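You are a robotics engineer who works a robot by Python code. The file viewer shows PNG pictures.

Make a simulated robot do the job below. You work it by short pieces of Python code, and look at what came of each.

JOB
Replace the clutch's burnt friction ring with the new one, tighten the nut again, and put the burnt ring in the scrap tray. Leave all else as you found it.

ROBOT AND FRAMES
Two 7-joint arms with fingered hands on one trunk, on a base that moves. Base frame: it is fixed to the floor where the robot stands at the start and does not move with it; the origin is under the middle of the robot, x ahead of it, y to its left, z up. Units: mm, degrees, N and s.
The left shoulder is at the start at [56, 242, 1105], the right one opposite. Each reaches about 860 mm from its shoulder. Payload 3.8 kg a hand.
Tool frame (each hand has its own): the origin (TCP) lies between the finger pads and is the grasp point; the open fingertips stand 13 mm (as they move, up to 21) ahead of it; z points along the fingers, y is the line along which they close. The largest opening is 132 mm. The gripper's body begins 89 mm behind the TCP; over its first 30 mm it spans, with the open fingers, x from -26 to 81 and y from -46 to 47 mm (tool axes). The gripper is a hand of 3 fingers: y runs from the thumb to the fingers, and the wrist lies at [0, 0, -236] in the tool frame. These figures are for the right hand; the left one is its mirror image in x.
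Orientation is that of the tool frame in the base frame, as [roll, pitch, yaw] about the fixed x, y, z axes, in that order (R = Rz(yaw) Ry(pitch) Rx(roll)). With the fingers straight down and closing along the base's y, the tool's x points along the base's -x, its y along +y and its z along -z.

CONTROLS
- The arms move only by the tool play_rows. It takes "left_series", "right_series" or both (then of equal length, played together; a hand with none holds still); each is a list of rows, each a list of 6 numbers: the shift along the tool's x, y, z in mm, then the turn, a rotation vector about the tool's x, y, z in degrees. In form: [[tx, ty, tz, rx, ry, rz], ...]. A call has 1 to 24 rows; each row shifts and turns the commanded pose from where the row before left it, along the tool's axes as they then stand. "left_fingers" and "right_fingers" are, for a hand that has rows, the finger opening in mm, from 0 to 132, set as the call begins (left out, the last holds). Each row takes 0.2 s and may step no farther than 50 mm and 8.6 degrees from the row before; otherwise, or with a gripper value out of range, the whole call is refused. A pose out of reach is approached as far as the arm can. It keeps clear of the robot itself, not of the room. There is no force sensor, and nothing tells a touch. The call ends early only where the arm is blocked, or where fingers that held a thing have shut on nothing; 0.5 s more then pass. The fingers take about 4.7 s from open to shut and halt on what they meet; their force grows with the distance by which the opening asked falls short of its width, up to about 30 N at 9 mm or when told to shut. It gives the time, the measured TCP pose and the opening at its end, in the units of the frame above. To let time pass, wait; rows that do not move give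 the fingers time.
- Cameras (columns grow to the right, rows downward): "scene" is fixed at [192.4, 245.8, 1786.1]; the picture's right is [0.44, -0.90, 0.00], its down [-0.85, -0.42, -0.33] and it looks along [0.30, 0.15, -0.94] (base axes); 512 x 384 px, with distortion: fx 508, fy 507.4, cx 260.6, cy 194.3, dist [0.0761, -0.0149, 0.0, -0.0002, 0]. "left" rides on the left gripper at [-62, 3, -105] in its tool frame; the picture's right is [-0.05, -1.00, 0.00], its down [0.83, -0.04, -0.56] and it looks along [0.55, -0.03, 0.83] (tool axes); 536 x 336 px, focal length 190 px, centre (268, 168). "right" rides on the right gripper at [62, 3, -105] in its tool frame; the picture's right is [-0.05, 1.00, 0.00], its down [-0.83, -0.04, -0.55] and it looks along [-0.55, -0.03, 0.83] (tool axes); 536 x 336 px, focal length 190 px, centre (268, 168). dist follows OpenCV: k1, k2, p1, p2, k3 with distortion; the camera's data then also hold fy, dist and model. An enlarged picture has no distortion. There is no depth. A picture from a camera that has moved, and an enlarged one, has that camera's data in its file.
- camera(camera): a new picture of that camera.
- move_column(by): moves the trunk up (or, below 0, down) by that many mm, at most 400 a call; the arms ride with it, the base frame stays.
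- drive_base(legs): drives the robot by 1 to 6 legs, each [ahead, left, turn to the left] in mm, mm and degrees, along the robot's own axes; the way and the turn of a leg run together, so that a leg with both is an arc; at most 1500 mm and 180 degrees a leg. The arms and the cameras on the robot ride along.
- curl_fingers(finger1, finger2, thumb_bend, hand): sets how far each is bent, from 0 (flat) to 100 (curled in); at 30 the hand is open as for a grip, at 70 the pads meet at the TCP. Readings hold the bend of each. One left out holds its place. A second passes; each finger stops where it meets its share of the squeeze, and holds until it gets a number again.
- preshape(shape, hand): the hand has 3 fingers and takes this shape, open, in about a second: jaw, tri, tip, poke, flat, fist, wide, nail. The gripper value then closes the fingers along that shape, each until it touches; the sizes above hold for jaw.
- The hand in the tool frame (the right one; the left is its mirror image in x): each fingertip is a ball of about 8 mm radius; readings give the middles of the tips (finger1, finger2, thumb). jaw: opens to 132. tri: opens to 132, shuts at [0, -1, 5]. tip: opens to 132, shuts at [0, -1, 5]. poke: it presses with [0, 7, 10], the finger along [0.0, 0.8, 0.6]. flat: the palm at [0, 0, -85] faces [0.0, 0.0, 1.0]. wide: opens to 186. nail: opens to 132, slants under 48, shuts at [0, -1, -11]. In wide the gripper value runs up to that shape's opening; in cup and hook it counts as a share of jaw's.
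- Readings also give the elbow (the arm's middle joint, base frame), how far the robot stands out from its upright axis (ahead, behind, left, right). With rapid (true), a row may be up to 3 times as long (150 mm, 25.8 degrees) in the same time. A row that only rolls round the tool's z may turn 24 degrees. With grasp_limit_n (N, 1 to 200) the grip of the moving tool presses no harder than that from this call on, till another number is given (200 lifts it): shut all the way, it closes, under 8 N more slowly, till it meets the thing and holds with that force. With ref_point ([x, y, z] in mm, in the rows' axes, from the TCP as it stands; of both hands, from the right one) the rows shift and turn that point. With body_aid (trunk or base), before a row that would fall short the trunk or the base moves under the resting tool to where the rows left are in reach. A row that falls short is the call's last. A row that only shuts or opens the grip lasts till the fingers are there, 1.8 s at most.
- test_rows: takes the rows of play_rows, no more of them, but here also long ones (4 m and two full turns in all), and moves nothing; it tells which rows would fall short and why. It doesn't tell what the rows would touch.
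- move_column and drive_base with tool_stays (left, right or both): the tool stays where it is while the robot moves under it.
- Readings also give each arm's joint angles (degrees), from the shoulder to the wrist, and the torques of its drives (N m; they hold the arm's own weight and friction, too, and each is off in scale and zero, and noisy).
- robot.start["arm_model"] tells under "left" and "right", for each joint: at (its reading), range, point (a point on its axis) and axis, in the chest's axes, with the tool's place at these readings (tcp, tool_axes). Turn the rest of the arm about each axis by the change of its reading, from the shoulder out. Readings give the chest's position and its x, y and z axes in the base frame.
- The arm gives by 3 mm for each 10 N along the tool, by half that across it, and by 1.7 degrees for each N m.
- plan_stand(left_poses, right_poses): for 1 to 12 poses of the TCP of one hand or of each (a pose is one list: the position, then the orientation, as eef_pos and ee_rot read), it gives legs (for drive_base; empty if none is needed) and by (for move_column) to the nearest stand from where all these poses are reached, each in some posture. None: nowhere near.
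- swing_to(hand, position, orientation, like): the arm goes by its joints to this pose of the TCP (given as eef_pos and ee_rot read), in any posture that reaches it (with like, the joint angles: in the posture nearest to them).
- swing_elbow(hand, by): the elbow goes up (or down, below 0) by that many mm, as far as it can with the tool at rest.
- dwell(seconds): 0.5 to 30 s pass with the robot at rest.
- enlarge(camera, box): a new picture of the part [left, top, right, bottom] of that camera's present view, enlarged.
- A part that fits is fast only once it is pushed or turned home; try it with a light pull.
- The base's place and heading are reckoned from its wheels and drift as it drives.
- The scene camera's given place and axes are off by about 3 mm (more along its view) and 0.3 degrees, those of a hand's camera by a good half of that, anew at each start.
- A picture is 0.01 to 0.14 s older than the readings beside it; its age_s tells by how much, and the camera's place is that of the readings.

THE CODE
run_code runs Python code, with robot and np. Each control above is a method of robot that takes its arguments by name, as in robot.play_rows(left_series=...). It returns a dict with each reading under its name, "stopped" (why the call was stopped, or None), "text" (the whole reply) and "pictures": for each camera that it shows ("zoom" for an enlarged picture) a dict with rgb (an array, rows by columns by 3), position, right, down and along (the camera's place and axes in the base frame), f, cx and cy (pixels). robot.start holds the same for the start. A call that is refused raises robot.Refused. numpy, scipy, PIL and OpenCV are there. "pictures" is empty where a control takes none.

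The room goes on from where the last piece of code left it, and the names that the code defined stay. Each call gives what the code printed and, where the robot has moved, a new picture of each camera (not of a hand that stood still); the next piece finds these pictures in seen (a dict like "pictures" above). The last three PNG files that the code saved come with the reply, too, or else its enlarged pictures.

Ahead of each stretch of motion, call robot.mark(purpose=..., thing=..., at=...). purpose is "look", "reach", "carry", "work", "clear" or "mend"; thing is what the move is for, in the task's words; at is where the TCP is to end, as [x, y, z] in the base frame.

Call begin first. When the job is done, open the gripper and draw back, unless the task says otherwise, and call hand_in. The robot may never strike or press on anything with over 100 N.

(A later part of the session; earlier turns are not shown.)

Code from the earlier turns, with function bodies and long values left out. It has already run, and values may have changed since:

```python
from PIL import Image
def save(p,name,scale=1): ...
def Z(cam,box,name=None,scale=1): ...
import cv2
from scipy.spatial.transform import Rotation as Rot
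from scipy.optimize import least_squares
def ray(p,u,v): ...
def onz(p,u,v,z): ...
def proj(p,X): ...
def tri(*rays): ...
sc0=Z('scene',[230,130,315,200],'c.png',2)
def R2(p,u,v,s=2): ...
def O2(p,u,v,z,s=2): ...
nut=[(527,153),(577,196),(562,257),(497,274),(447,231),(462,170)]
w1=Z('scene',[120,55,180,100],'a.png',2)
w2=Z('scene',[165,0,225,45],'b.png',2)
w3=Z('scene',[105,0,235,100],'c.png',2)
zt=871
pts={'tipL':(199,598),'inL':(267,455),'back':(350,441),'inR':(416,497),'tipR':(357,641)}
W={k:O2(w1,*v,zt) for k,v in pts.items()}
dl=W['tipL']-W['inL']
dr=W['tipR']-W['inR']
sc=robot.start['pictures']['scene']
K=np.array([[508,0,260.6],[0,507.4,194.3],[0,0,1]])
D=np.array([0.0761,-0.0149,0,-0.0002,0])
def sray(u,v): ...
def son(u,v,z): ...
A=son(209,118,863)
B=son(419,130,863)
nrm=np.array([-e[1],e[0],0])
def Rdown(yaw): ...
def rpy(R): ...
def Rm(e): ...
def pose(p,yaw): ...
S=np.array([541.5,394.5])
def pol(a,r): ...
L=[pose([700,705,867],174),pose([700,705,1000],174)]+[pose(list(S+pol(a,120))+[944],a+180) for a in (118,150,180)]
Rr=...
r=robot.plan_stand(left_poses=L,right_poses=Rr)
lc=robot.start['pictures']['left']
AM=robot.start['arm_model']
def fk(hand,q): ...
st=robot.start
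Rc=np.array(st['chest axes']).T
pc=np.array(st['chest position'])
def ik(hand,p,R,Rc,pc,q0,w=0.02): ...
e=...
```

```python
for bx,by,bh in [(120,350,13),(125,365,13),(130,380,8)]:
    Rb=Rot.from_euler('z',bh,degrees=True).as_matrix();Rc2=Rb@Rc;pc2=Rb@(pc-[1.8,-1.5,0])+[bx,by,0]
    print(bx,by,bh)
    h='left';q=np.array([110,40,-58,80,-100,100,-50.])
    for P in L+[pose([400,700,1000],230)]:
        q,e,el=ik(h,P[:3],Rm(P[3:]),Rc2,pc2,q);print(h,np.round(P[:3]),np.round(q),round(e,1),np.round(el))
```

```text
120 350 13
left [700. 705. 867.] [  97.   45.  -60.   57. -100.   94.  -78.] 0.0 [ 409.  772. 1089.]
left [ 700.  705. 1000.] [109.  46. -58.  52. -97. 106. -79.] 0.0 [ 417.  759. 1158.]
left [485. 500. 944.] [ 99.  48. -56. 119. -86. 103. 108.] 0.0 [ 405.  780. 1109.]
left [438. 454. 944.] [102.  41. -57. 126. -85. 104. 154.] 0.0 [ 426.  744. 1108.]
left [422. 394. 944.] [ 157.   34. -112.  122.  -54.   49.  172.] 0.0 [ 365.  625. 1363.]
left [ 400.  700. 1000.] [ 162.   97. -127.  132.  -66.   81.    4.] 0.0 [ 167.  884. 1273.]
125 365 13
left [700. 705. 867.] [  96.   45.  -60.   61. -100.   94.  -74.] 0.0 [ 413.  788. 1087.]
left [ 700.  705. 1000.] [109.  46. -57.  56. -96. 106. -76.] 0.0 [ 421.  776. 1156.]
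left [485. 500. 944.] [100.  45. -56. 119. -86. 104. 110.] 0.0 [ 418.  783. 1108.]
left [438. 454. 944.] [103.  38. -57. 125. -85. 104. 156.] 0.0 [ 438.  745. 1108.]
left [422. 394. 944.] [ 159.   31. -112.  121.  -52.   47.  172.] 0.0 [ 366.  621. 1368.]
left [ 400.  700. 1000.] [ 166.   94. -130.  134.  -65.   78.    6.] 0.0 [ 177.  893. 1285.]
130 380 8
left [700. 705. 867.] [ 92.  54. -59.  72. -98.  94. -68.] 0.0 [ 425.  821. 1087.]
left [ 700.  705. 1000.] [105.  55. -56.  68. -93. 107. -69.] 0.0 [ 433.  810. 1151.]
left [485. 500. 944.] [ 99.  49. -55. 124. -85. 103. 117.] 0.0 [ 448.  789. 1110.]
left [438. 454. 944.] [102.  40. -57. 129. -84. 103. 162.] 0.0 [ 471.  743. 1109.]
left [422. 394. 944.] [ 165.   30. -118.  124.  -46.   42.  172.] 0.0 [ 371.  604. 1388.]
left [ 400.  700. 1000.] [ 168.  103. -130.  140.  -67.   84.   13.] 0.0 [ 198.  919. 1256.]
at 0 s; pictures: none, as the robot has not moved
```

```python
def show(r,hands=('left','right')):
    print('t',r['t'],'stopped',r['stopped'])
    for h in hands:
        print(h,r[h+'_eef_pos'],r[h+'_ee_rot'],'w',r[h+'_width'],r[h+'_shape'],'bend',r[h+'_bend']);print('  tips',np.array(r[h+'_fingertips']).tolist());print('  q',r[h+'_joint angles'],'tau',r[h+'_joint torques'],'elb',r[h+'_elbow'])
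    print('base',r['robot x, y, heading'],'chest',r['chest position'])
v=Rot.from_euler('z',-6.5,degrees=True).apply([123,346,0])
robot.mark(purpose='reach',thing='wrench',at=[318,740,1110])
r=robot.drive_base(legs=[[float(v[0]),float(v[1]),13.0]]);last=r
print(r['text'])
```

```text
t: 3.3
left_eef_pos: [314.7, 733.3, 1109.0]
left_ee_rot: [-179.9, 0.0, -167.0]
left_width: 131.8
left_shape: jaw
left_bend: [30.0, 30.0, 30.0]
left_fingertips: [[-11.7, 74.5, 4.8], [11.6, 73.9, 5.7], [-0.5, -74.6, 4.2]]
left_joint angles: [25.3, 105.2, 42.4, 124.5, -49.8, 115.2, -33.7]
left_joint torques: [4.62, 10.67, 4.62, -2.93, 0.08, -0.03, -0.05]
left_elbow: [110.0, 894.7, 1202.6]
right_eef_pos: [483.1, 429.6, 1050.5]
right_ee_rot: [-180.0, 0.1, -167.1]
right_width: 132.1
right_shape: jaw
right_bend: [30.0, 30.0, 30.0]
right_fingertips: [[12.1, 73.7, 4.6], [-11.8, 74.6, 4.3], [-0.3, -75.1, 4.3]]
right_joint angles: [120.0, 39.6, -58.2, 107.5, 108.0, -104.3, 8.5]
right_joint torques: [14.12, 2.66, 5.61, -1.69, 0.06, 0.14, 0.27]
right_elbow: [564.6, 150.9, 1202.4]
trunk travel left (down, up): [-412.0, 70.0]
robot x, y, heading: [121.1, 337.5, 13.1]
stands out: [455.0, 280.0, 617.0, 339.0]
chest position: [151.9, 345.0, 1114.7]
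chest axes: [[0.9023, 0.2084, -0.3775], [-0.2253, 0.9743, -0.0006], [0.3676, 0.0856, 0.926]]
at 3 s; pictures: scene, right, left
```

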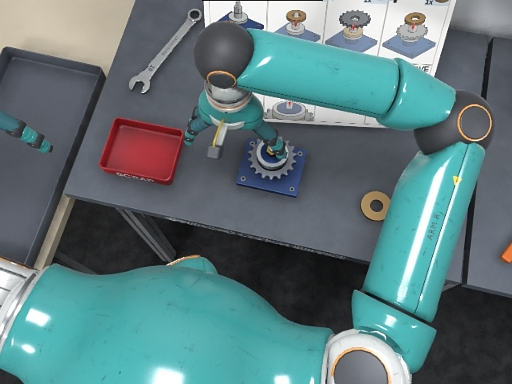

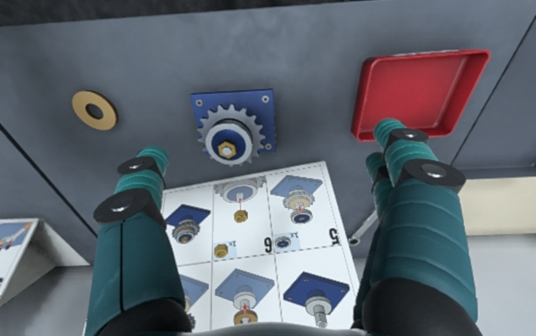

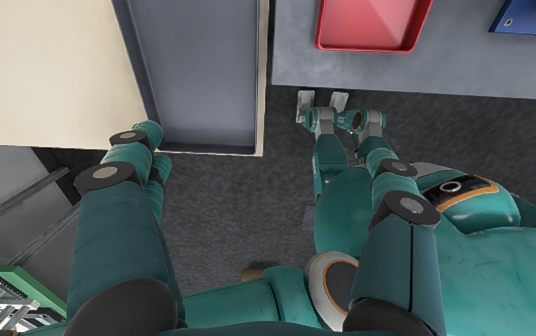

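```python
rc1=Z('right',[170,85,300,170],'a.png',2)
rr1=Z('right',[50,82,140,138],'b.png',2)
sf1=Z('scene',[175,100,305,185],'c.png',2)
for p in (rc1,rr1,sf1): print({k:(v.tolist() if hasattr(v,'tolist') else v) for k,v in p.items() if k!='rgb'})
```

```text
{'position': [423.5, 418.9, 1155.1], 'right': [-0.1722, 0.9851, -0.0011], 'down': [0.819, 0.1437, 0.5554], 'along': [0.5472, 0.0948, -0.8316], 'f': 750.3, 'cx': 398.4, 'cy': 328.1, 'age_s': 0.126}
{'position': [423.5, 418.9, 1155.1], 'right': [-0.1722, 0.9851, -0.0011], 'down': [0.819, 0.1437, 0.5554], 'along': [0.5472, 0.0948, -0.8316], 'f': 1130.4, 'cx': 1298.3, 'cy': 513.4, 'age_s': 0.126}
{'position': [192.4, 245.8, 1786.1], 'right': [0.4436, -0.8962, 0.0], 'down': [-0.8458, -0.4186, -0.3307], 'along': [0.2964, 0.1467, -0.9437], 'f': 2003.8, 'cx': 336.8, 'cy': 395.9, 'age_s': 0.125}
at 3 s; pictures: a.png, b.png, c.png
```

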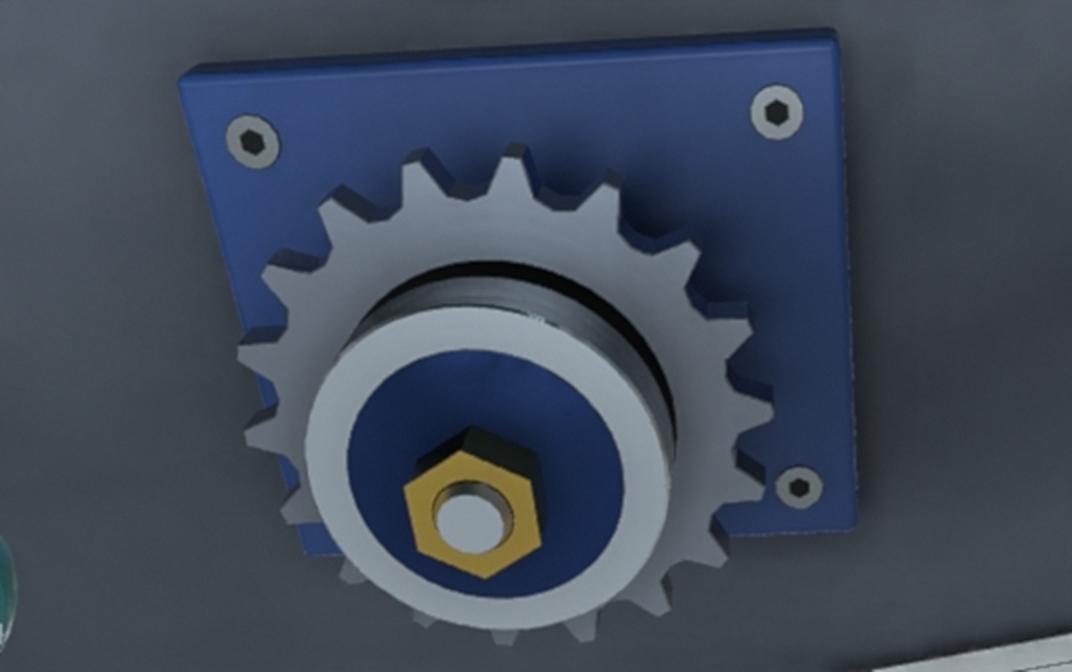

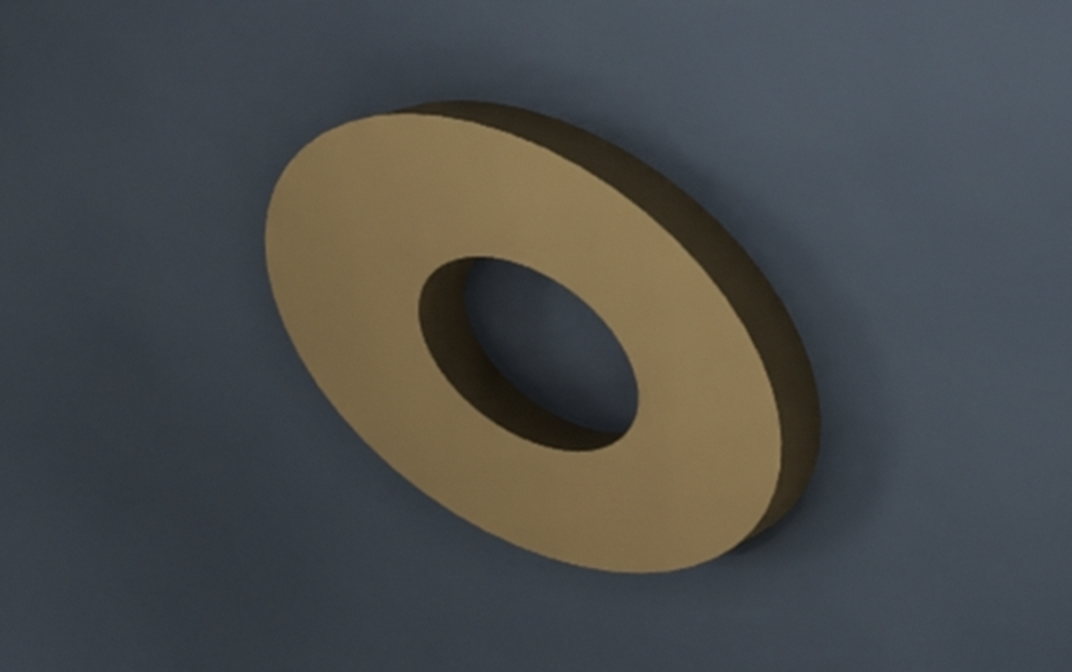

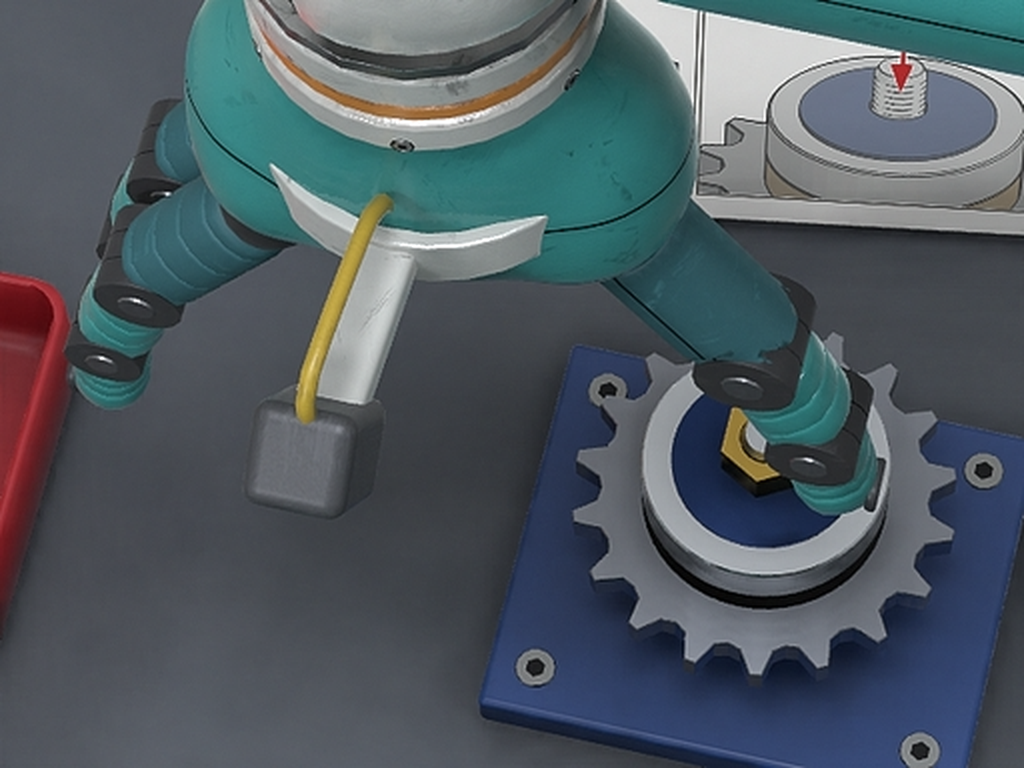

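```python
scr_s={'LL':(189,532),'LR':(724,649),'UR':(813,258),'UL':(290,148)}
scr_r={'LL':(777,112),'LR':(252,142),'UL':(799,487)}
for k in scr_s:
    print(k,O2(sc0,*scr_s[k],875), O2(rc1,*scr_r[k],875) if k in scr_r else None)
Cs=np.mean([O2(sc0,*scr_s[k],875) for k in scr_s],0);print('centre scene',Cs)
Cr=(O2(rc1,*scr_r['LR'],875)+O2(rc1,*scr_r['UL'],875))/2;print('centre right',Cr)
def zaxis(r,C):
    return tri(r,(np.array([C[0],C[1],0.]),np.array([0,0,1.])))
print('stud top',zaxis(R2(sc0,512,206),Cs),zaxis(R2(rc1,470,523),Cr))
nr=[(461,449),(529,480),(541,544),(486,578),(418,552),(404,488)]
def circ(p,pts,C,z0):
    def f(x): return [np.linalg.norm(O2(p,u,v,x[0])[:2]-C[:2])-x[1] for u,v in pts]
    s=least_squares(f,[z0,20]);return s.x,s.fun
print('nut top',circ(sc0,nut,Cs,950),circ(rc1,nr,Cr,950))
print('plate top',circ(sc0,[(339,243),(683,243),(511,88),(511,403)],Cs,940),circ(rc1,[(305,455),(470,307),(669,488),(505,629)],Cr,940))
print('blue top',circ(sc0,[(378,243),(643,243),(511,121),(511,366)],Cs,940),circ(rc1,[(347,465),(472,349),(624,488),(500,598)],Cr,940))
P=np.array([O2(rc1,u,v,948) for u,v in nr]);c=P.mean(0);print(c,np.linalg.norm(P-c,axis=1),np.degrees(np.arctan2((P-c)[:,1],(P-c)[:,0])))
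def zrad(p,u,v,C,r,z0): return least_squares(lambda x:np.linalg.norm(O2(p,u,v,x[0])[:2]-C[:2])-r,[z0]).x
print('plate bottom',zrad(sc0,511,432,Cs,29,925),'ring bottom',zrad(sc0,511,451,Cs,29,917))
def fitc(P):
    P=np.array(P)[:,:2];A=np.c_[2*P,np.ones(len(P))];x=np.linalg.lstsq(A,(P**2).sum(1),rcond=None)[0];c=x[:2];r=np.sqrt(x[2]+c@c);return c,r,np.std(np.linalg.norm(P-c,axis=1))
print('ring',fitc([O2(rr1,u,v,871) for u,v in [(265,235),(405,113),(781,445),(640,573)]]),fitc([O2(rr1,u,v,871) for u,v in [(418,312),(485,256),(639,397),(577,451)]]))
```

```text
LL [492.47 432.02 875.  ] [491.88 426.85 875.  ]
LR [514.29 338.85 875.  ] [513.66 333.24 875.  ]
UR [588.36 356.15 875.  ] None
UL [566.27 449.27 875.  ] [565.8  443.85 875.  ]
centre scene [540.35 394.07 875.  ]
centre right [539.73 388.54 875.  ]
stud top (array([540.29, 394.2 , 954.94]), [np.float64(0.13944262544827135), np.float64(0.13944262544830274)]) (array([539.75, 388.63, 954.98]), [np.float64(0.08826451212284828), np.float64(0.08826451212290835)])
nut top (array([952.1 ,  11.15]), array([-0.08, -0.25, -0.08, -0.  ,  0.15,  0.25])) (array([952.7 ,  11.09]), array([ 0.06,  0.04,  0.19,  0.05,  0.04, -0.38]))
plate top (array([939.85,  28.47]), array([ 0.12, -0.1 , -0.01, -0.02])) (array([940.14,  28.67]), array([-0.23, -0.28,  0.53, -0.01]))
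blue top (array([940.39,  22.02]), array([ 0.11, -0.31,  0.11,  0.09])) (array([940.74,  21.98]), array([-0.23,  0.02,  0.08,  0.13]))
[542.5 388.1 948. ] [11.54 11.25 11.28 11.27 11.52 11.23] [-167.69  133.86   73.62   13.44  -45.99 -105.91]
plate bottom [928.61] ring bottom [920.18]
ring (array([555.2 , 176.68]), np.float64(29.021563777866348), np.float64(0.017826994044081376)) (array([555.17, 176.7 ]), np.float64(12.399047483607841), np.float64(0.04508992324972744))
at 3 s; pictures: none, as the robot has not moved
```

```python
from scipy.spatial.transform import Slerp
cmd={}
def meas(h,r=None):
    r=r or last
    return np.array(r[h+'_eef_pos'],float),Rm(r[h+'_ee_rot'])
for h in ('left','right'): cmd[h]=meas(h)
def seg(p0,R0,p1,R1,step=40,ang=8,n=None,ease=False):
    p1=np.array(p1,float)
    rv=Rot.from_matrix(R0.T@R1).as_rotvec()
    if n is None: n=int(max(1,np.ceil(np.linalg.norm(p1-p0)/step-1e-6),np.ceil(np.degrees(np.linalg.norm(rv))/ang-1e-6)))
    return [(p0+(p1-p0)*s,R0@Rot.from_rotvec(rv*s).as_matrix()) for s in np.arange(1,n+1)/n]
def torows(start,poses):
    p,R=start;rows=[]
    for q,Q in poses:
        rows.append([float(x) for x in np.r_[R.T@(q-p),Rot.from_matrix(R.T@Q).as_rotvec(degrees=True)]]);p,R=q,Q
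    return rows
def path(h,*wps):
    p,R=cmd[h];out=[]
    for w in wps:
        kw=w[2] if len(w)>2 else {}
        Q=R if w[1] is None else (Rdown(w[1]) if np.isscalar(w[1]) else w[1])
        out+=seg(p,R,w[0],Q,**kw);p,R=out[-1]
    return out
log=[]
def play(left=None,right=None,quiet=False,**kw):
    global last
    P={h:list(v) for h,v in (('left',left),('right',right)) if v}
    n=max(len(v) for v in P.values())
    for h in P: P[h]+=[P[h][-1]]*(n-len(P[h]))
    for i in range(0,n,24):
        a={h+'_series':torows(cmd[h],P[h][i:i+24]) for h in P}
        r=robot.play_rows(**a,**kw);last=r;log.append(r)
        for h in P: cmd[h]=P[h][i:i+24][-1]
        if r['stopped']: print('STOPPED',r['text']);break
    if not quiet:
        show(r,list(P))
        for h in P:
            m=meas(h);print(h,'cmd',cmd[h][0],'err',m[0]-cmd[h][0],Rot.from_matrix(m[1]@cmd[h][1].T).as_rotvec(degrees=True))
    return r
robot.mark(purpose='reach',thing='wrench',at=[698,699,930])
r=robot.preshape(shape='nail',hand='left');last=r;show(r,['left'])
PL=path('left',([640,705,990],174),([698,699,930],174))
print(len(PL),robot.test_rows(left_series=torows(cmd['left'],PL))['text'])
```

```text
t 4.2 stopped None
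left [315.9, 731.7, 1109.4] [180.0, 0.0, -167.0] w 131.8 nail bend [30.0, 30.0, 30.0]
  tips [[-11.7, 74.5, 4.8], [11.6, 73.9, 5.7], [-0.5, -74.6, 4.2]]
  q [25.3, 105.2, 42.4, 124.5, -49.8, 115.2, -33.7] tau [4.3, 10.37, 4.62, -2.64, 0.03, 0.07, 0.01] elb [110.0, 894.7, 1202.6]
base [121.0, 337.2, 13.1] chest [150.9, 344.3, 1113.7]
12 left hand would fall short: row 8, 9, 10, 11, 12 (row 8: joint 2 at its end (1 is at the shoulder); short by 25.0 mm and 1.0 degrees; another posture of the arm reaches the last pose; with body_aid the robot looks for a place from which the rows are in reach)
left fingertips at the last pose, as now bent (base frame): [[718.0, 771.0, 926.0], [694.0, 773.0, 926.0], [691.0, 624.0, 927.0]]
at 4 s; pictures: scene
```

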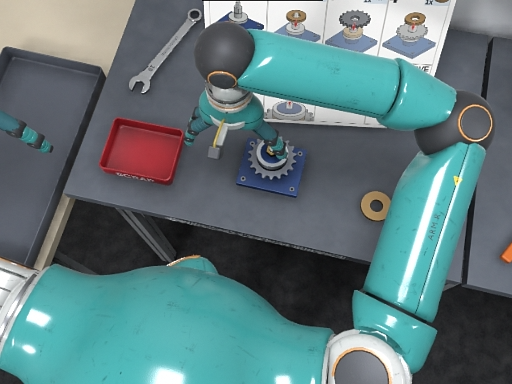

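```python
def chest(r=None):
    r=r or last
    return np.array(r['chest axes']).T,np.array(r['chest position'])
print(last['chest axes'])
Rc,pc=chest()
q0=np.array(last['left_joint angles'])
q1,e,el=ik('left',[620,715,1010],Rdown(176),Rc,pc,np.array([105,50,-60,70,-97,100,-70.]));print(q1,e,el)
for s in np.linspace(0,1,11):
    p,R,pts=fk('left',q0+(q1-q0)*s);print(np.round(Rc@p+pc),(Rc@R)[:,2],np.round(Rc@pts[3]+pc))
for P in L[:4]:
    q,e,el=ik('left',np.array(P[:3])+[0,-5.5,0],Rm(P[3:]),Rc,pc,q1);print(np.round(P[:3]),np.round(q),round(e,1),np.round(el))
```

```text
[[0.9024, 0.2084, -0.3771], [-0.225, 0.9744, 0.0], [0.3674, 0.0849, 0.9262]]
[103.35  63.7  -55.45  80.86 -87.59 107.19 -65.48] 0.0029496532186037033 [ 356.37  824.61 1157.22]
[ 316.  732. 1110.] [-0. -0. -1.] [ 110.  895. 1202.]
[ 342.  747. 1104.] [ 0.04 -0.09 -1.  ] [ 119.  902. 1180.]
[ 370.  758. 1095.] [ 0.07 -0.16 -0.98] [ 133.  906. 1159.]
[ 401.  766. 1083.] [ 0.08 -0.23 -0.97] [ 154.  908. 1140.]
[ 433.  768. 1068.] [ 0.08 -0.27 -0.96] [ 179.  907. 1126.]
[ 466.  765. 1053.] [ 0.07 -0.29 -0.95] [ 208.  902. 1117.]
[ 500.  757. 1038.] [ 0.05 -0.29 -0.96] [ 239.  894. 1113.]
[ 532.  746. 1025.] [ 0.03 -0.26 -0.97] [ 271.  882. 1115.]
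[ 563.  734. 1015.] [ 0.01 -0.2  -0.98] [ 302.  866. 1124.]
[ 593.  723. 1009.] [-0.   -0.12 -0.99] [ 331.  847. 1138.]
[ 620.  715. 1010.] [ 0. -0. -1.] [ 356.  825. 1157.]
[700. 705. 867.] [ 97.  47. -62.  59. -97.  93. -77.] 0.0 [ 409.  767. 1094.]
[ 700.  705. 1000.] [110.  48. -60.  54. -94. 105. -79.] 0.0 [ 415.  754. 1162.]
[485. 500. 944.] [100.  50. -57. 121. -85. 102. 108.] 0.0 [ 404.  776. 1117.]
[438. 454. 944.] [103.  43. -58. 127. -83. 102. 153.] 0.0 [ 426.  741. 1117.]
at 4 s; pictures: none, as the robot has not moved
```

```python
from PIL import ImageDraw
def rect(p,c,z,w,h,res,ang=0,grid=10,name=None):
    # top view: image right = direction ang, image up = ang+90
    ex=np.r_[pol(ang,1),0];ey=np.r_[pol(ang+90,1),0]
    W,H=int(w/res),int(h/res)
    a=(np.arange(W)-W/2)*res;b=-(np.arange(H)-H/2)*res
    X=np.r_[c[0],c[1],z]+a[None,:,None]*ex+b[:,None,None]*ey
    uv=proj(p,X).astype(np.float32)
    im=cv2.remap(p['rgb'],uv[...,0],uv[...,1],cv2.INTER_CUBIC)
    if name:
        I=Image.fromarray(im);d=ImageDraw.Draw(I,'RGBA')
        if grid:
            for k in range(-int(w/2/grid),int(w/2/grid)+1):
                x=W/2+k*grid/res;d.line([x,0,x,H],fill=(255,0,0,160) if k==0 else (255,255,0,70));d.text((x+2,2),str(k*grid),fill='yellow')
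            for k in range(-int(h/2/grid),int(h/2/grid)+1):
                y=H/2-k*grid/res;d.line([0,y,W,y],fill=(255,0,0,160) if k==0 else (255,255,0,70));d.text((2,y+2),str(k*grid),fill='yellow')
        I.save(name)
    return im
rect(w3,[680,706],870,260,70,0.2,-5.8,name='a.png');
rect(w1,[581,716],871,60,50,0.06,9.2,grid=5,name='b.png');
```

```text
at 4 s; pictures: a.png, b.png
```

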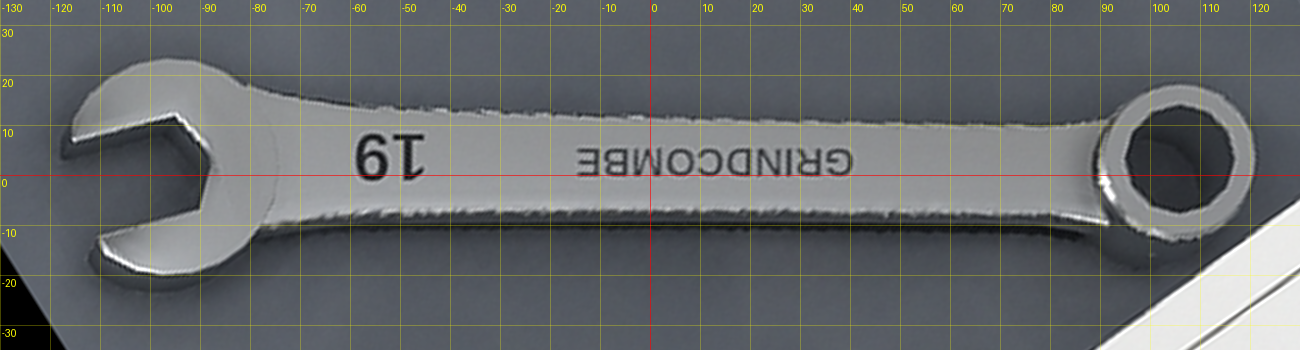

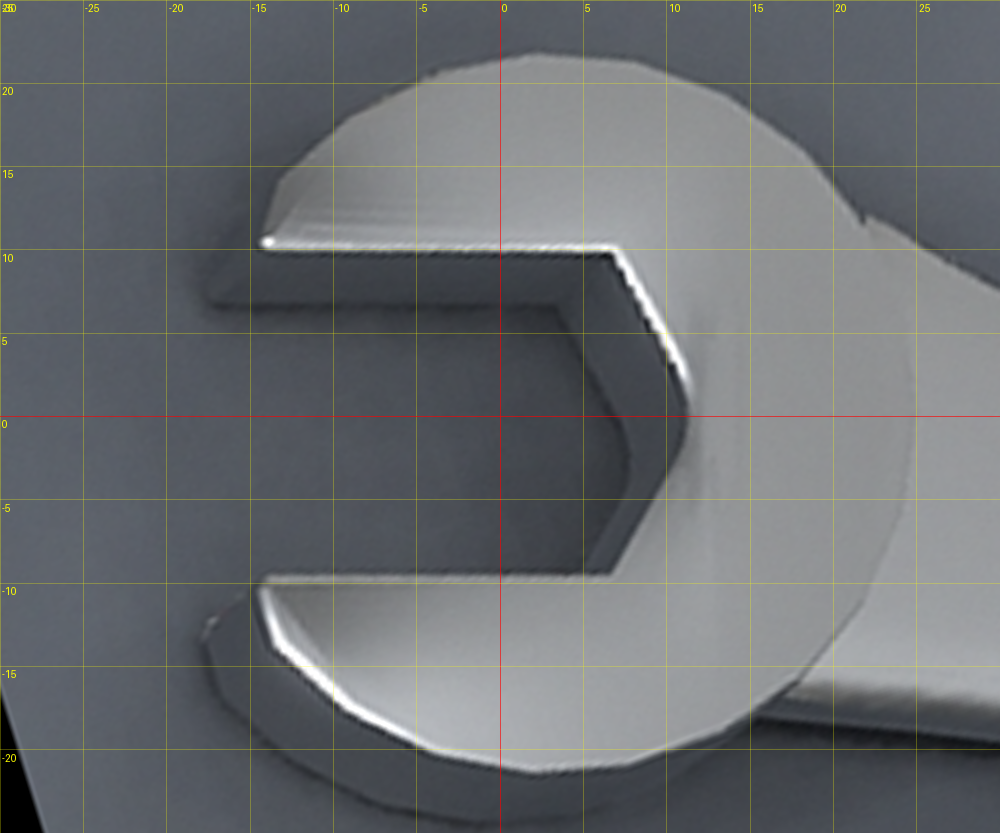

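```python
robot.mark(purpose='reach',thing='wrench',at=[699.5,700.2,905])
r=robot.swing_to(hand='left',position=[620,715,1010],orientation=[float(x) for x in rpy(Rdown(176))],like=[float(x) for x in q1]);last=r;show(r)
cmd['left']=(np.array([620,715,1010.]),Rdown(176));cmd['right']=meas('right')
if not r['stopped']:
    play(left=path('left',([680,704,965],173.6,dict(n=3)),([699.5,700.2,930],173.6,dict(n=3)),([699.5,700.2,905],173.6,dict(n=3))),
         right=path('right',([540,220,1020],193,dict(n=9))),left_fingers=32)
```

```text
t 7.8 stopped None
left [620.1, 713.9, 1010.8] [-179.7, 0.1, 176.3] w 131.8 nail bend [30.0, 30.0, 30.0]
  tips [[-11.7, 74.5, 4.8], [11.6, 73.9, 5.7], [-0.5, -74.6, 4.2]]
  q [104.8, 64.4, -58.1, 80.9, -86.0, 105.7, -65.3] tau [15.78, 5.54, 6.77, 0.21, 0.1, -0.14, 0.02] elb [353.8, 826.5, 1163.2]
right [482.4, 429.1, 1051.2] [-180.0, 0.1, -167.1] w 132.1 jaw bend [30.0, 30.0, 30.0]
  tips [[12.1, 73.7, 4.6], [-11.8, 74.6, 4.3], [-0.3, -75.1, 4.3]]
  q [120.0, 39.6, -58.1, 107.5, 108.0, -104.3, 8.5] tau [13.87, 3.01, 5.51, -1.38, -0.03, 0.17, 0.18] elb [562.6, 154.1, 1204.3]
base [121.0, 337.2, 13.1] chest [150.8, 344.3, 1113.6]
t 10.2 stopped None
left [699.3, 698.8, 903.3] [-179.7, 0.1, 173.6] w 32.3 nail bend [66.0, 66.0, 49.0]
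  tips [[-11.3, 23.2, -11.1], [11.4, 23.8, -11.4], [0.6, -24.9, -11.3]]
  q [102.7, 48.9, -66.9, 58.3, -92.1, 93.6, -77.7] tau [18.47, 5.76, 5.92, 0.56, 0.07, -0.01, -0.03] elb [407.8, 766.5, 1123.0]
right [539.1, 220.1, 1021.0] [179.9, 0.1, -167.1] w 132.1 jaw bend [30.0, 30.0, 30.0]
  tips [[12.1, 73.7, 4.6], [-11.8, 74.6, 4.3], [-0.3, -75.1, 4.3]]
  q [107.1, 80.8, -56.9, 126.2, 111.9, -99.2, -16.3] tau [10.95, 2.34, 5.02, -2.75, -0.06, 0.07, 0.28] elb [491.9, -72.5, 1197.0]
base [121.0, 337.3, 13.1] chest [150.2, 344.2, 1115.5]
left cmd [699.5 700.2 905. ] err [-0.2 -1.4 -1.7] [-0.31 -0.07 -0.  ]
right cmd [ 540.  220. 1020.] err [-0.9  0.1  1. ] [ 0.12 -0.08 -0.1 ]
at 10 s; pictures: scene, right, left
```

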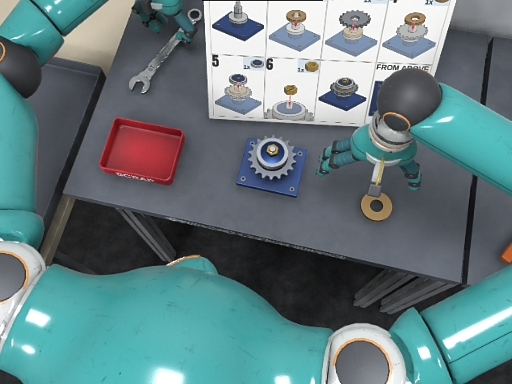

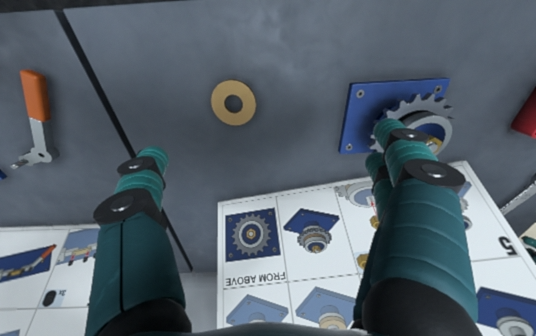

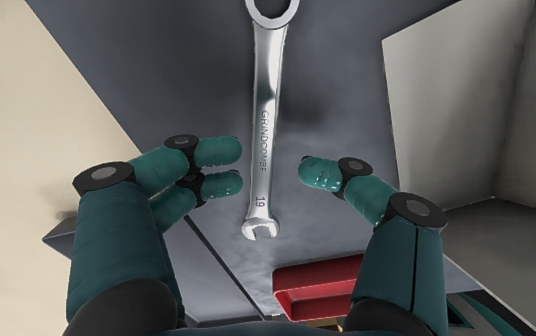

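```python
lw=Z('left',[130,0,400,250]);save(lw,'c.png',2)
rect(lw,[679.4,700.5],870,260,70,0.2,-5.8,name='a.png');
lw2=Z('left',[200,110,340,210],'b.png',2)
lw3=Z('left',[215,200,305,256]);rect(lw3,[580.4,710.5],871,60,50,0.06,9.2,grid=5,name='c.png');
```

```text
at 10 s; pictures: a.png, b.png, c.png
```

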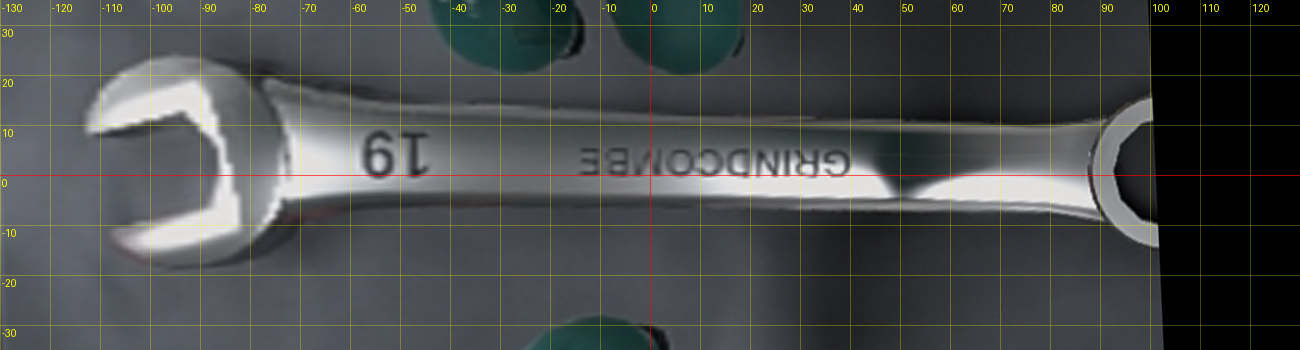

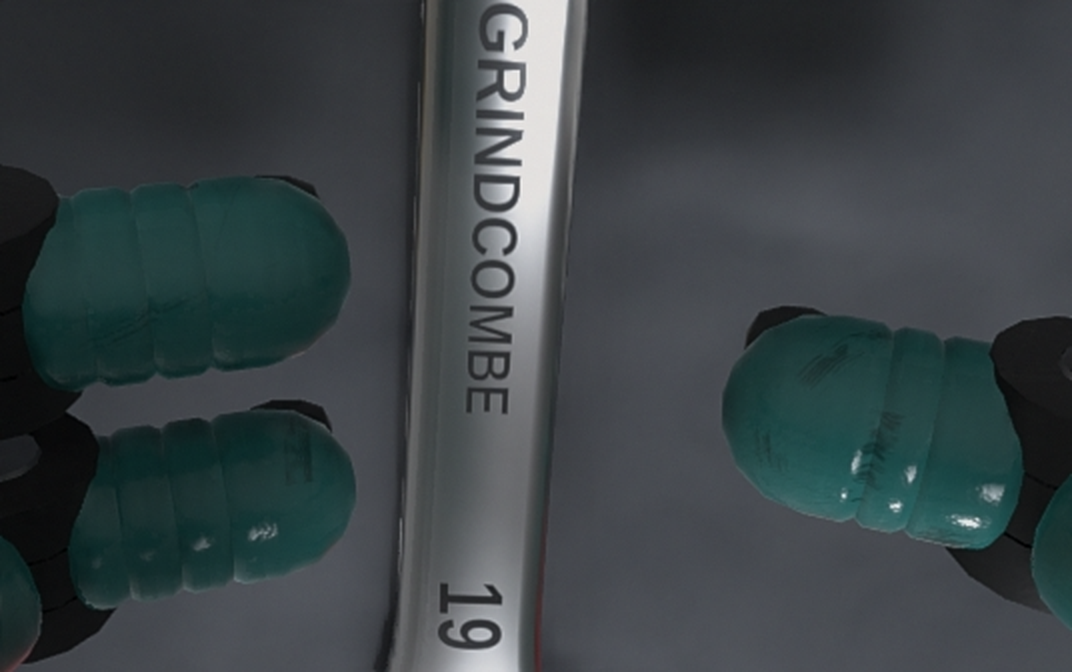

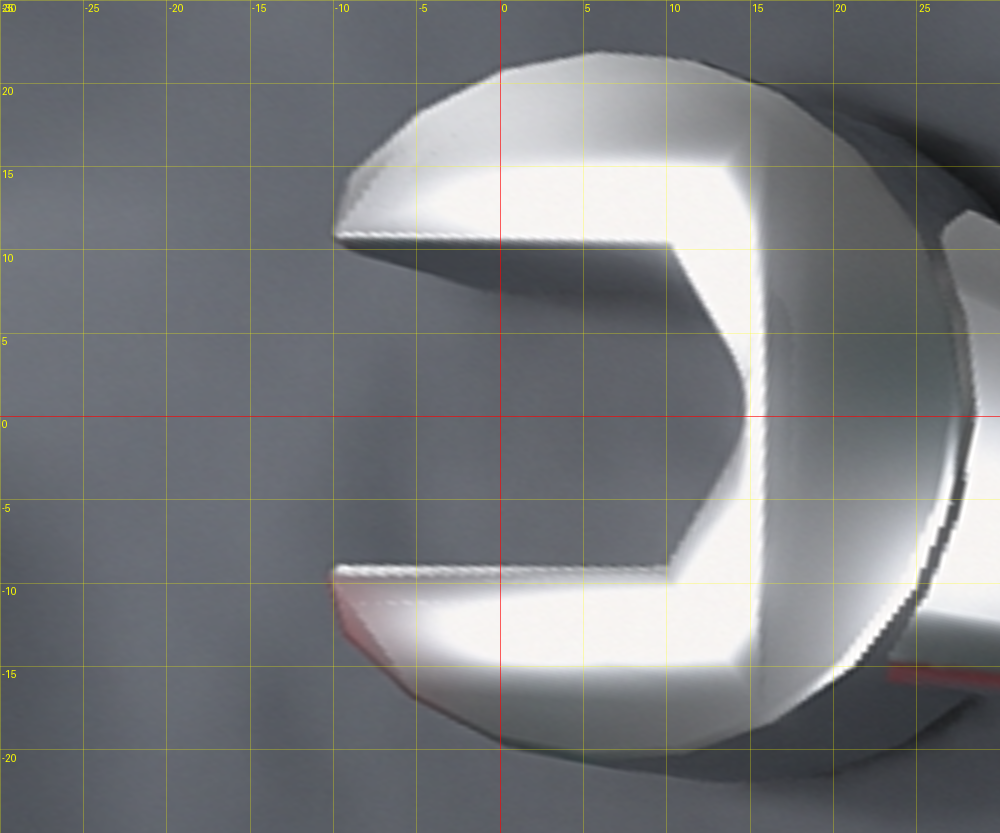

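```python
def jac(h,r):
    Rc,pc=chest(r);q=np.array(r[h+'_joint angles'],float);p0,R0,_=fk(h,q);J=np.zeros((6,7))
    for i in range(7):
        d=q.copy();d[i]+=0.01;p,R,_=fk(h,d)
        J[:3,i]=Rc@(p-p0)/1000/np.radians(0.01);J[3:,i]=Rc@Rot.from_matrix(R@R0.T).as_rotvec()/np.radians(0.01)
    return J
def force(h,r,r0):
    # force exerted by the hand, from change in torques
    dt=np.array(r[h+'_joint torques'])-np.array(r0[h+'_joint torques'])
    w=1/np.array([.3,.3,.2,.2,.06,.06,.06])
    return np.linalg.lstsq(jac(h,r)[:3].T*w[:,None],dt*w,rcond=None)[0]
r0=last
robot.mark(purpose='reach',thing='wrench',at=[699.8,702,860])
r=play(left=path('left',([699.8,703,872],173.3,dict(n=3)),([699.8,703,861],173.3,dict(n=3))))
print(force('left',r,r0))
lw2=Z('left',[200,110,340,210],'b.png',2)
a=Z('scene',[135,20,205,75],'a.png',2)
```

```text
t 11.9 stopped None
left [701.0, 703.7, 860.3] [-179.7, -0.1, 173.1] w 32.0 nail bend [65.0, 65.0, 49.0]
  tips [[-12.9, 24.2, -11.4], [11.5, 24.6, -11.1], [0.6, -24.9, -11.3]]
  q [99.1, 47.7, -67.8, 57.4, -93.4, 89.5, -79.0] tau [18.84, 6.46, 5.67, 0.69, 0.1, -0.03, 0.05] elb [407.6, 765.5, 1102.7]
base [121.0, 337.2, 13.1] chest [150.1, 343.9, 1115.6]
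left cmd [699.8 703.  861. ] err [ 1.2  0.7 -0.7] [-0.29  0.13 -0.2 ]
[-0.04  0.1   0.4 ]
at 12 s; pictures: scene, left, b.png, a.png
```

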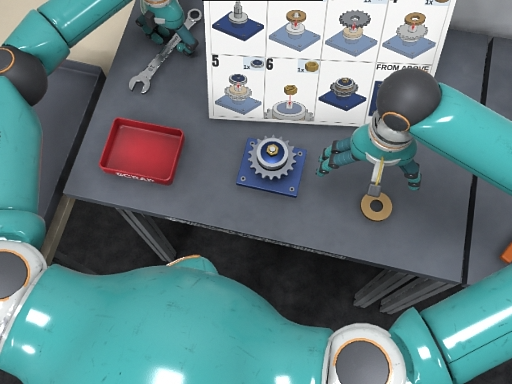

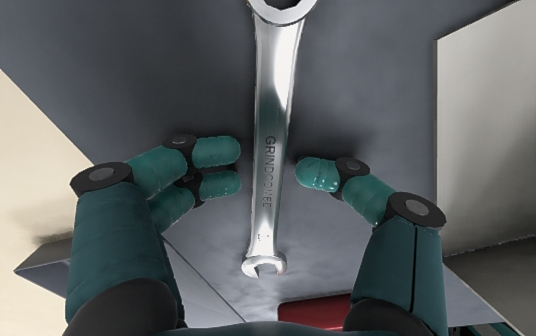

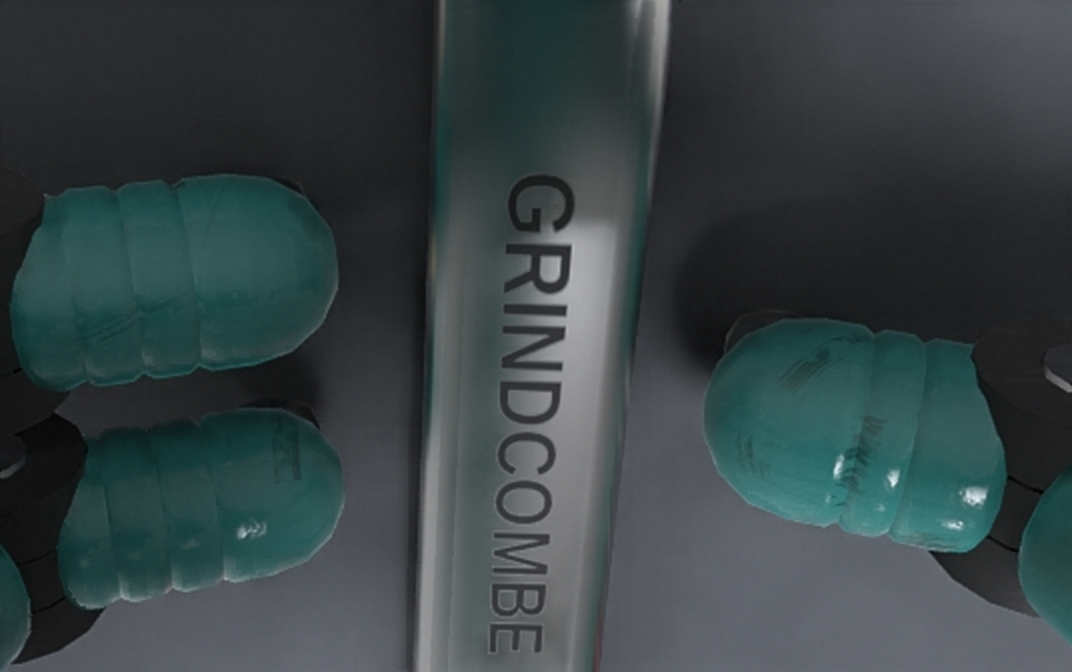

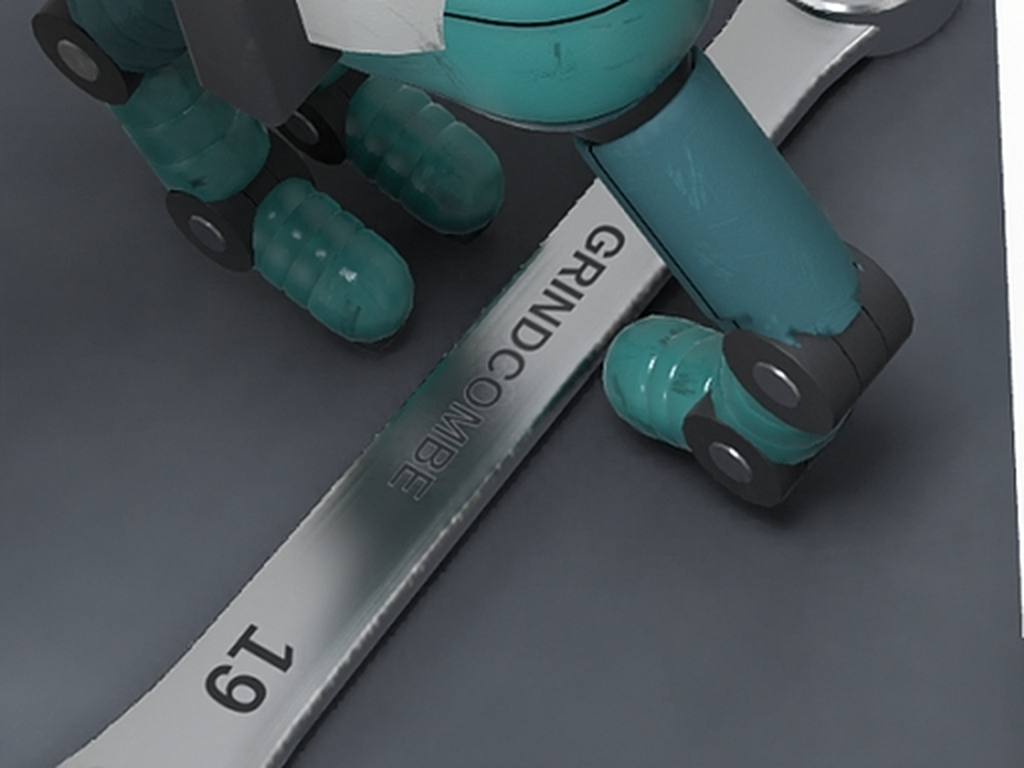

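```python
r0=last
robot.mark(purpose='reach',thing='wrench',at=[699.8,702,858])
r=play(left=path('left',([699.6,702.4,858],173.3,dict(n=1))));print(force('left',r,r0))
r=play(left=[cmd['left']],left_fingers=0,grasp_limit_n=5);print(force('left',r,r0))
lw2=Z('left',[200,110,340,210],'b.png',2)
a=Z('scene',[135,20,205,75],'a.png',2)
```

```text
t 12.5 stopped None
left [699.9, 700.8, 858.5] [-179.6, -0.1, 173.1] w 32.0 nail bend [65.0, 65.0, 49.0]
  tips [[-12.9, 24.2, -11.4], [11.5, 24.6, -11.1], [0.6, -24.9, -11.3]]
  q [98.9, 47.6, -67.8, 57.3, -93.5, 89.3, -79.0] tau [18.16, 5.79, 5.59, 0.84, 0.07, -0.1, -0.01] elb [409.5, 769.8, 1101.1]
base [121.0, 337.2, 13.1] chest [150.1, 343.9, 1115.5]
left cmd [699.6 702.4 858. ] err [ 0.3 -1.6  0.5] [-0.39  0.15 -0.2 ]
[ 0.34 -0.21 -1.27]
t 13.9 stopped None
left [700.0, 700.6, 858.9] [-179.6, -0.1, 173.1] w 15.1 nail bend [72.0, 72.0, 54.0]
  tips [[-11.9, 14.3, -10.9], [11.7, 14.4, -10.9], [-0.5, -18.6, -13.0]]
  q [98.9, 47.7, -67.8, 57.3, -93.5, 89.3, -79.0] tau [18.3, 5.83, 5.8, 0.73, 0.11, 0.03, 0.01] elb [409.5, 769.8, 1101.1]
base [121.0, 337.2, 13.1] chest [150.0, 343.8, 1115.6]
left cmd [699.6 702.4 858. ] err [ 0.4 -1.8  0.9] [-0.39  0.15 -0.2 ]
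[-0.2  -0.2  -0.59]
at 14 s; pictures: scene, left, b.png, a.png
```

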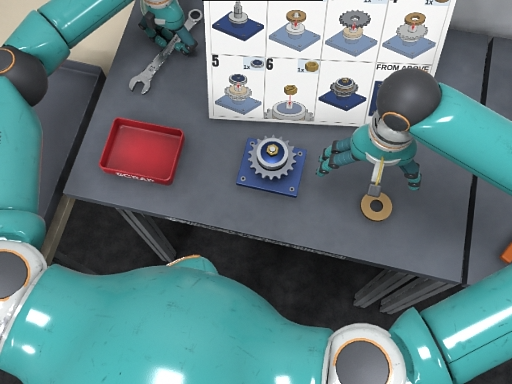

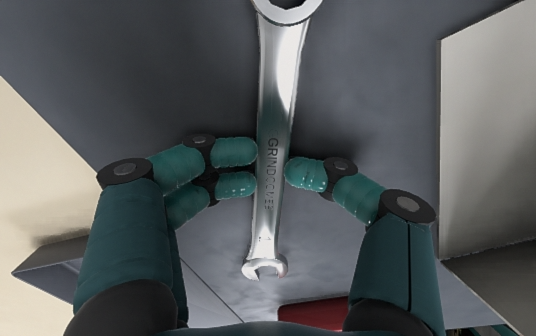

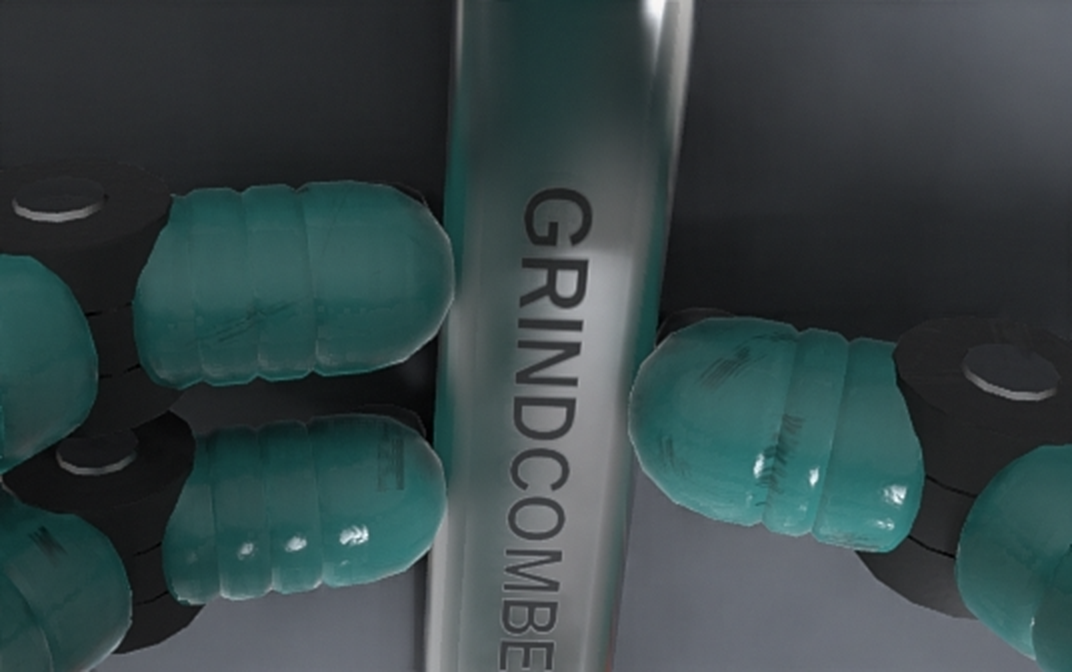

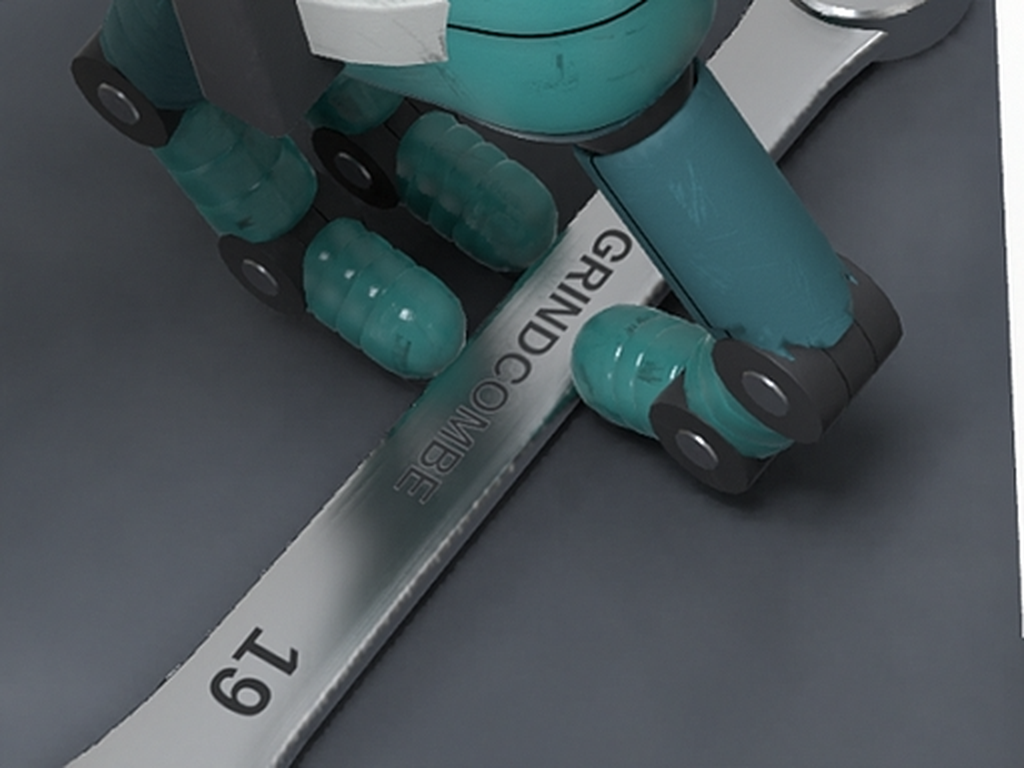

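```python
Wpick=(cmd['left'][0].copy(),cmd['left'][1].copy());Wpick_meas=meas('left')
robot.mark(purpose='carry',thing='wrench',at=[699.6,702.4,878])
r=play(left=[cmd['left']]*2+path('left',([699.6,702.4,878],173.3,dict(n=3))),left_fingers=0,grasp_limit_n=20);print(force('left',r,r0))
lw2=Z('left',[200,110,340,210],'b.png',2)
a=Z('scene',[115,0,215,95],'a.png',2)
```

```text
t 15.4 stopped None
left [698.7, 701.5, 876.4] [-179.8, -0.1, 173.2] w 11.1 nail bend [71.0, 74.0, 55.0]
  tips [[-12.7, 14.4, -10.1], [12.3, 10.0, -12.9], [0.0, -16.0, -11.6]]
  q [100.3, 48.4, -67.4, 57.9, -92.9, 91.0, -78.7] tau [19.54, 5.78, 6.02, 0.1, 0.03, 0.02, -0.04] elb [407.4, 768.5, 1108.9]
base [121.0, 337.2, 13.1] chest [150.2, 343.9, 1115.5]
left cmd [699.6 702.4 878. ] err [-0.9 -0.9 -1.6] [-0.19  0.12 -0.1 ]
[0.04 0.17 0.94]
at 15 s; pictures: scene, left, b.png, a.png
```

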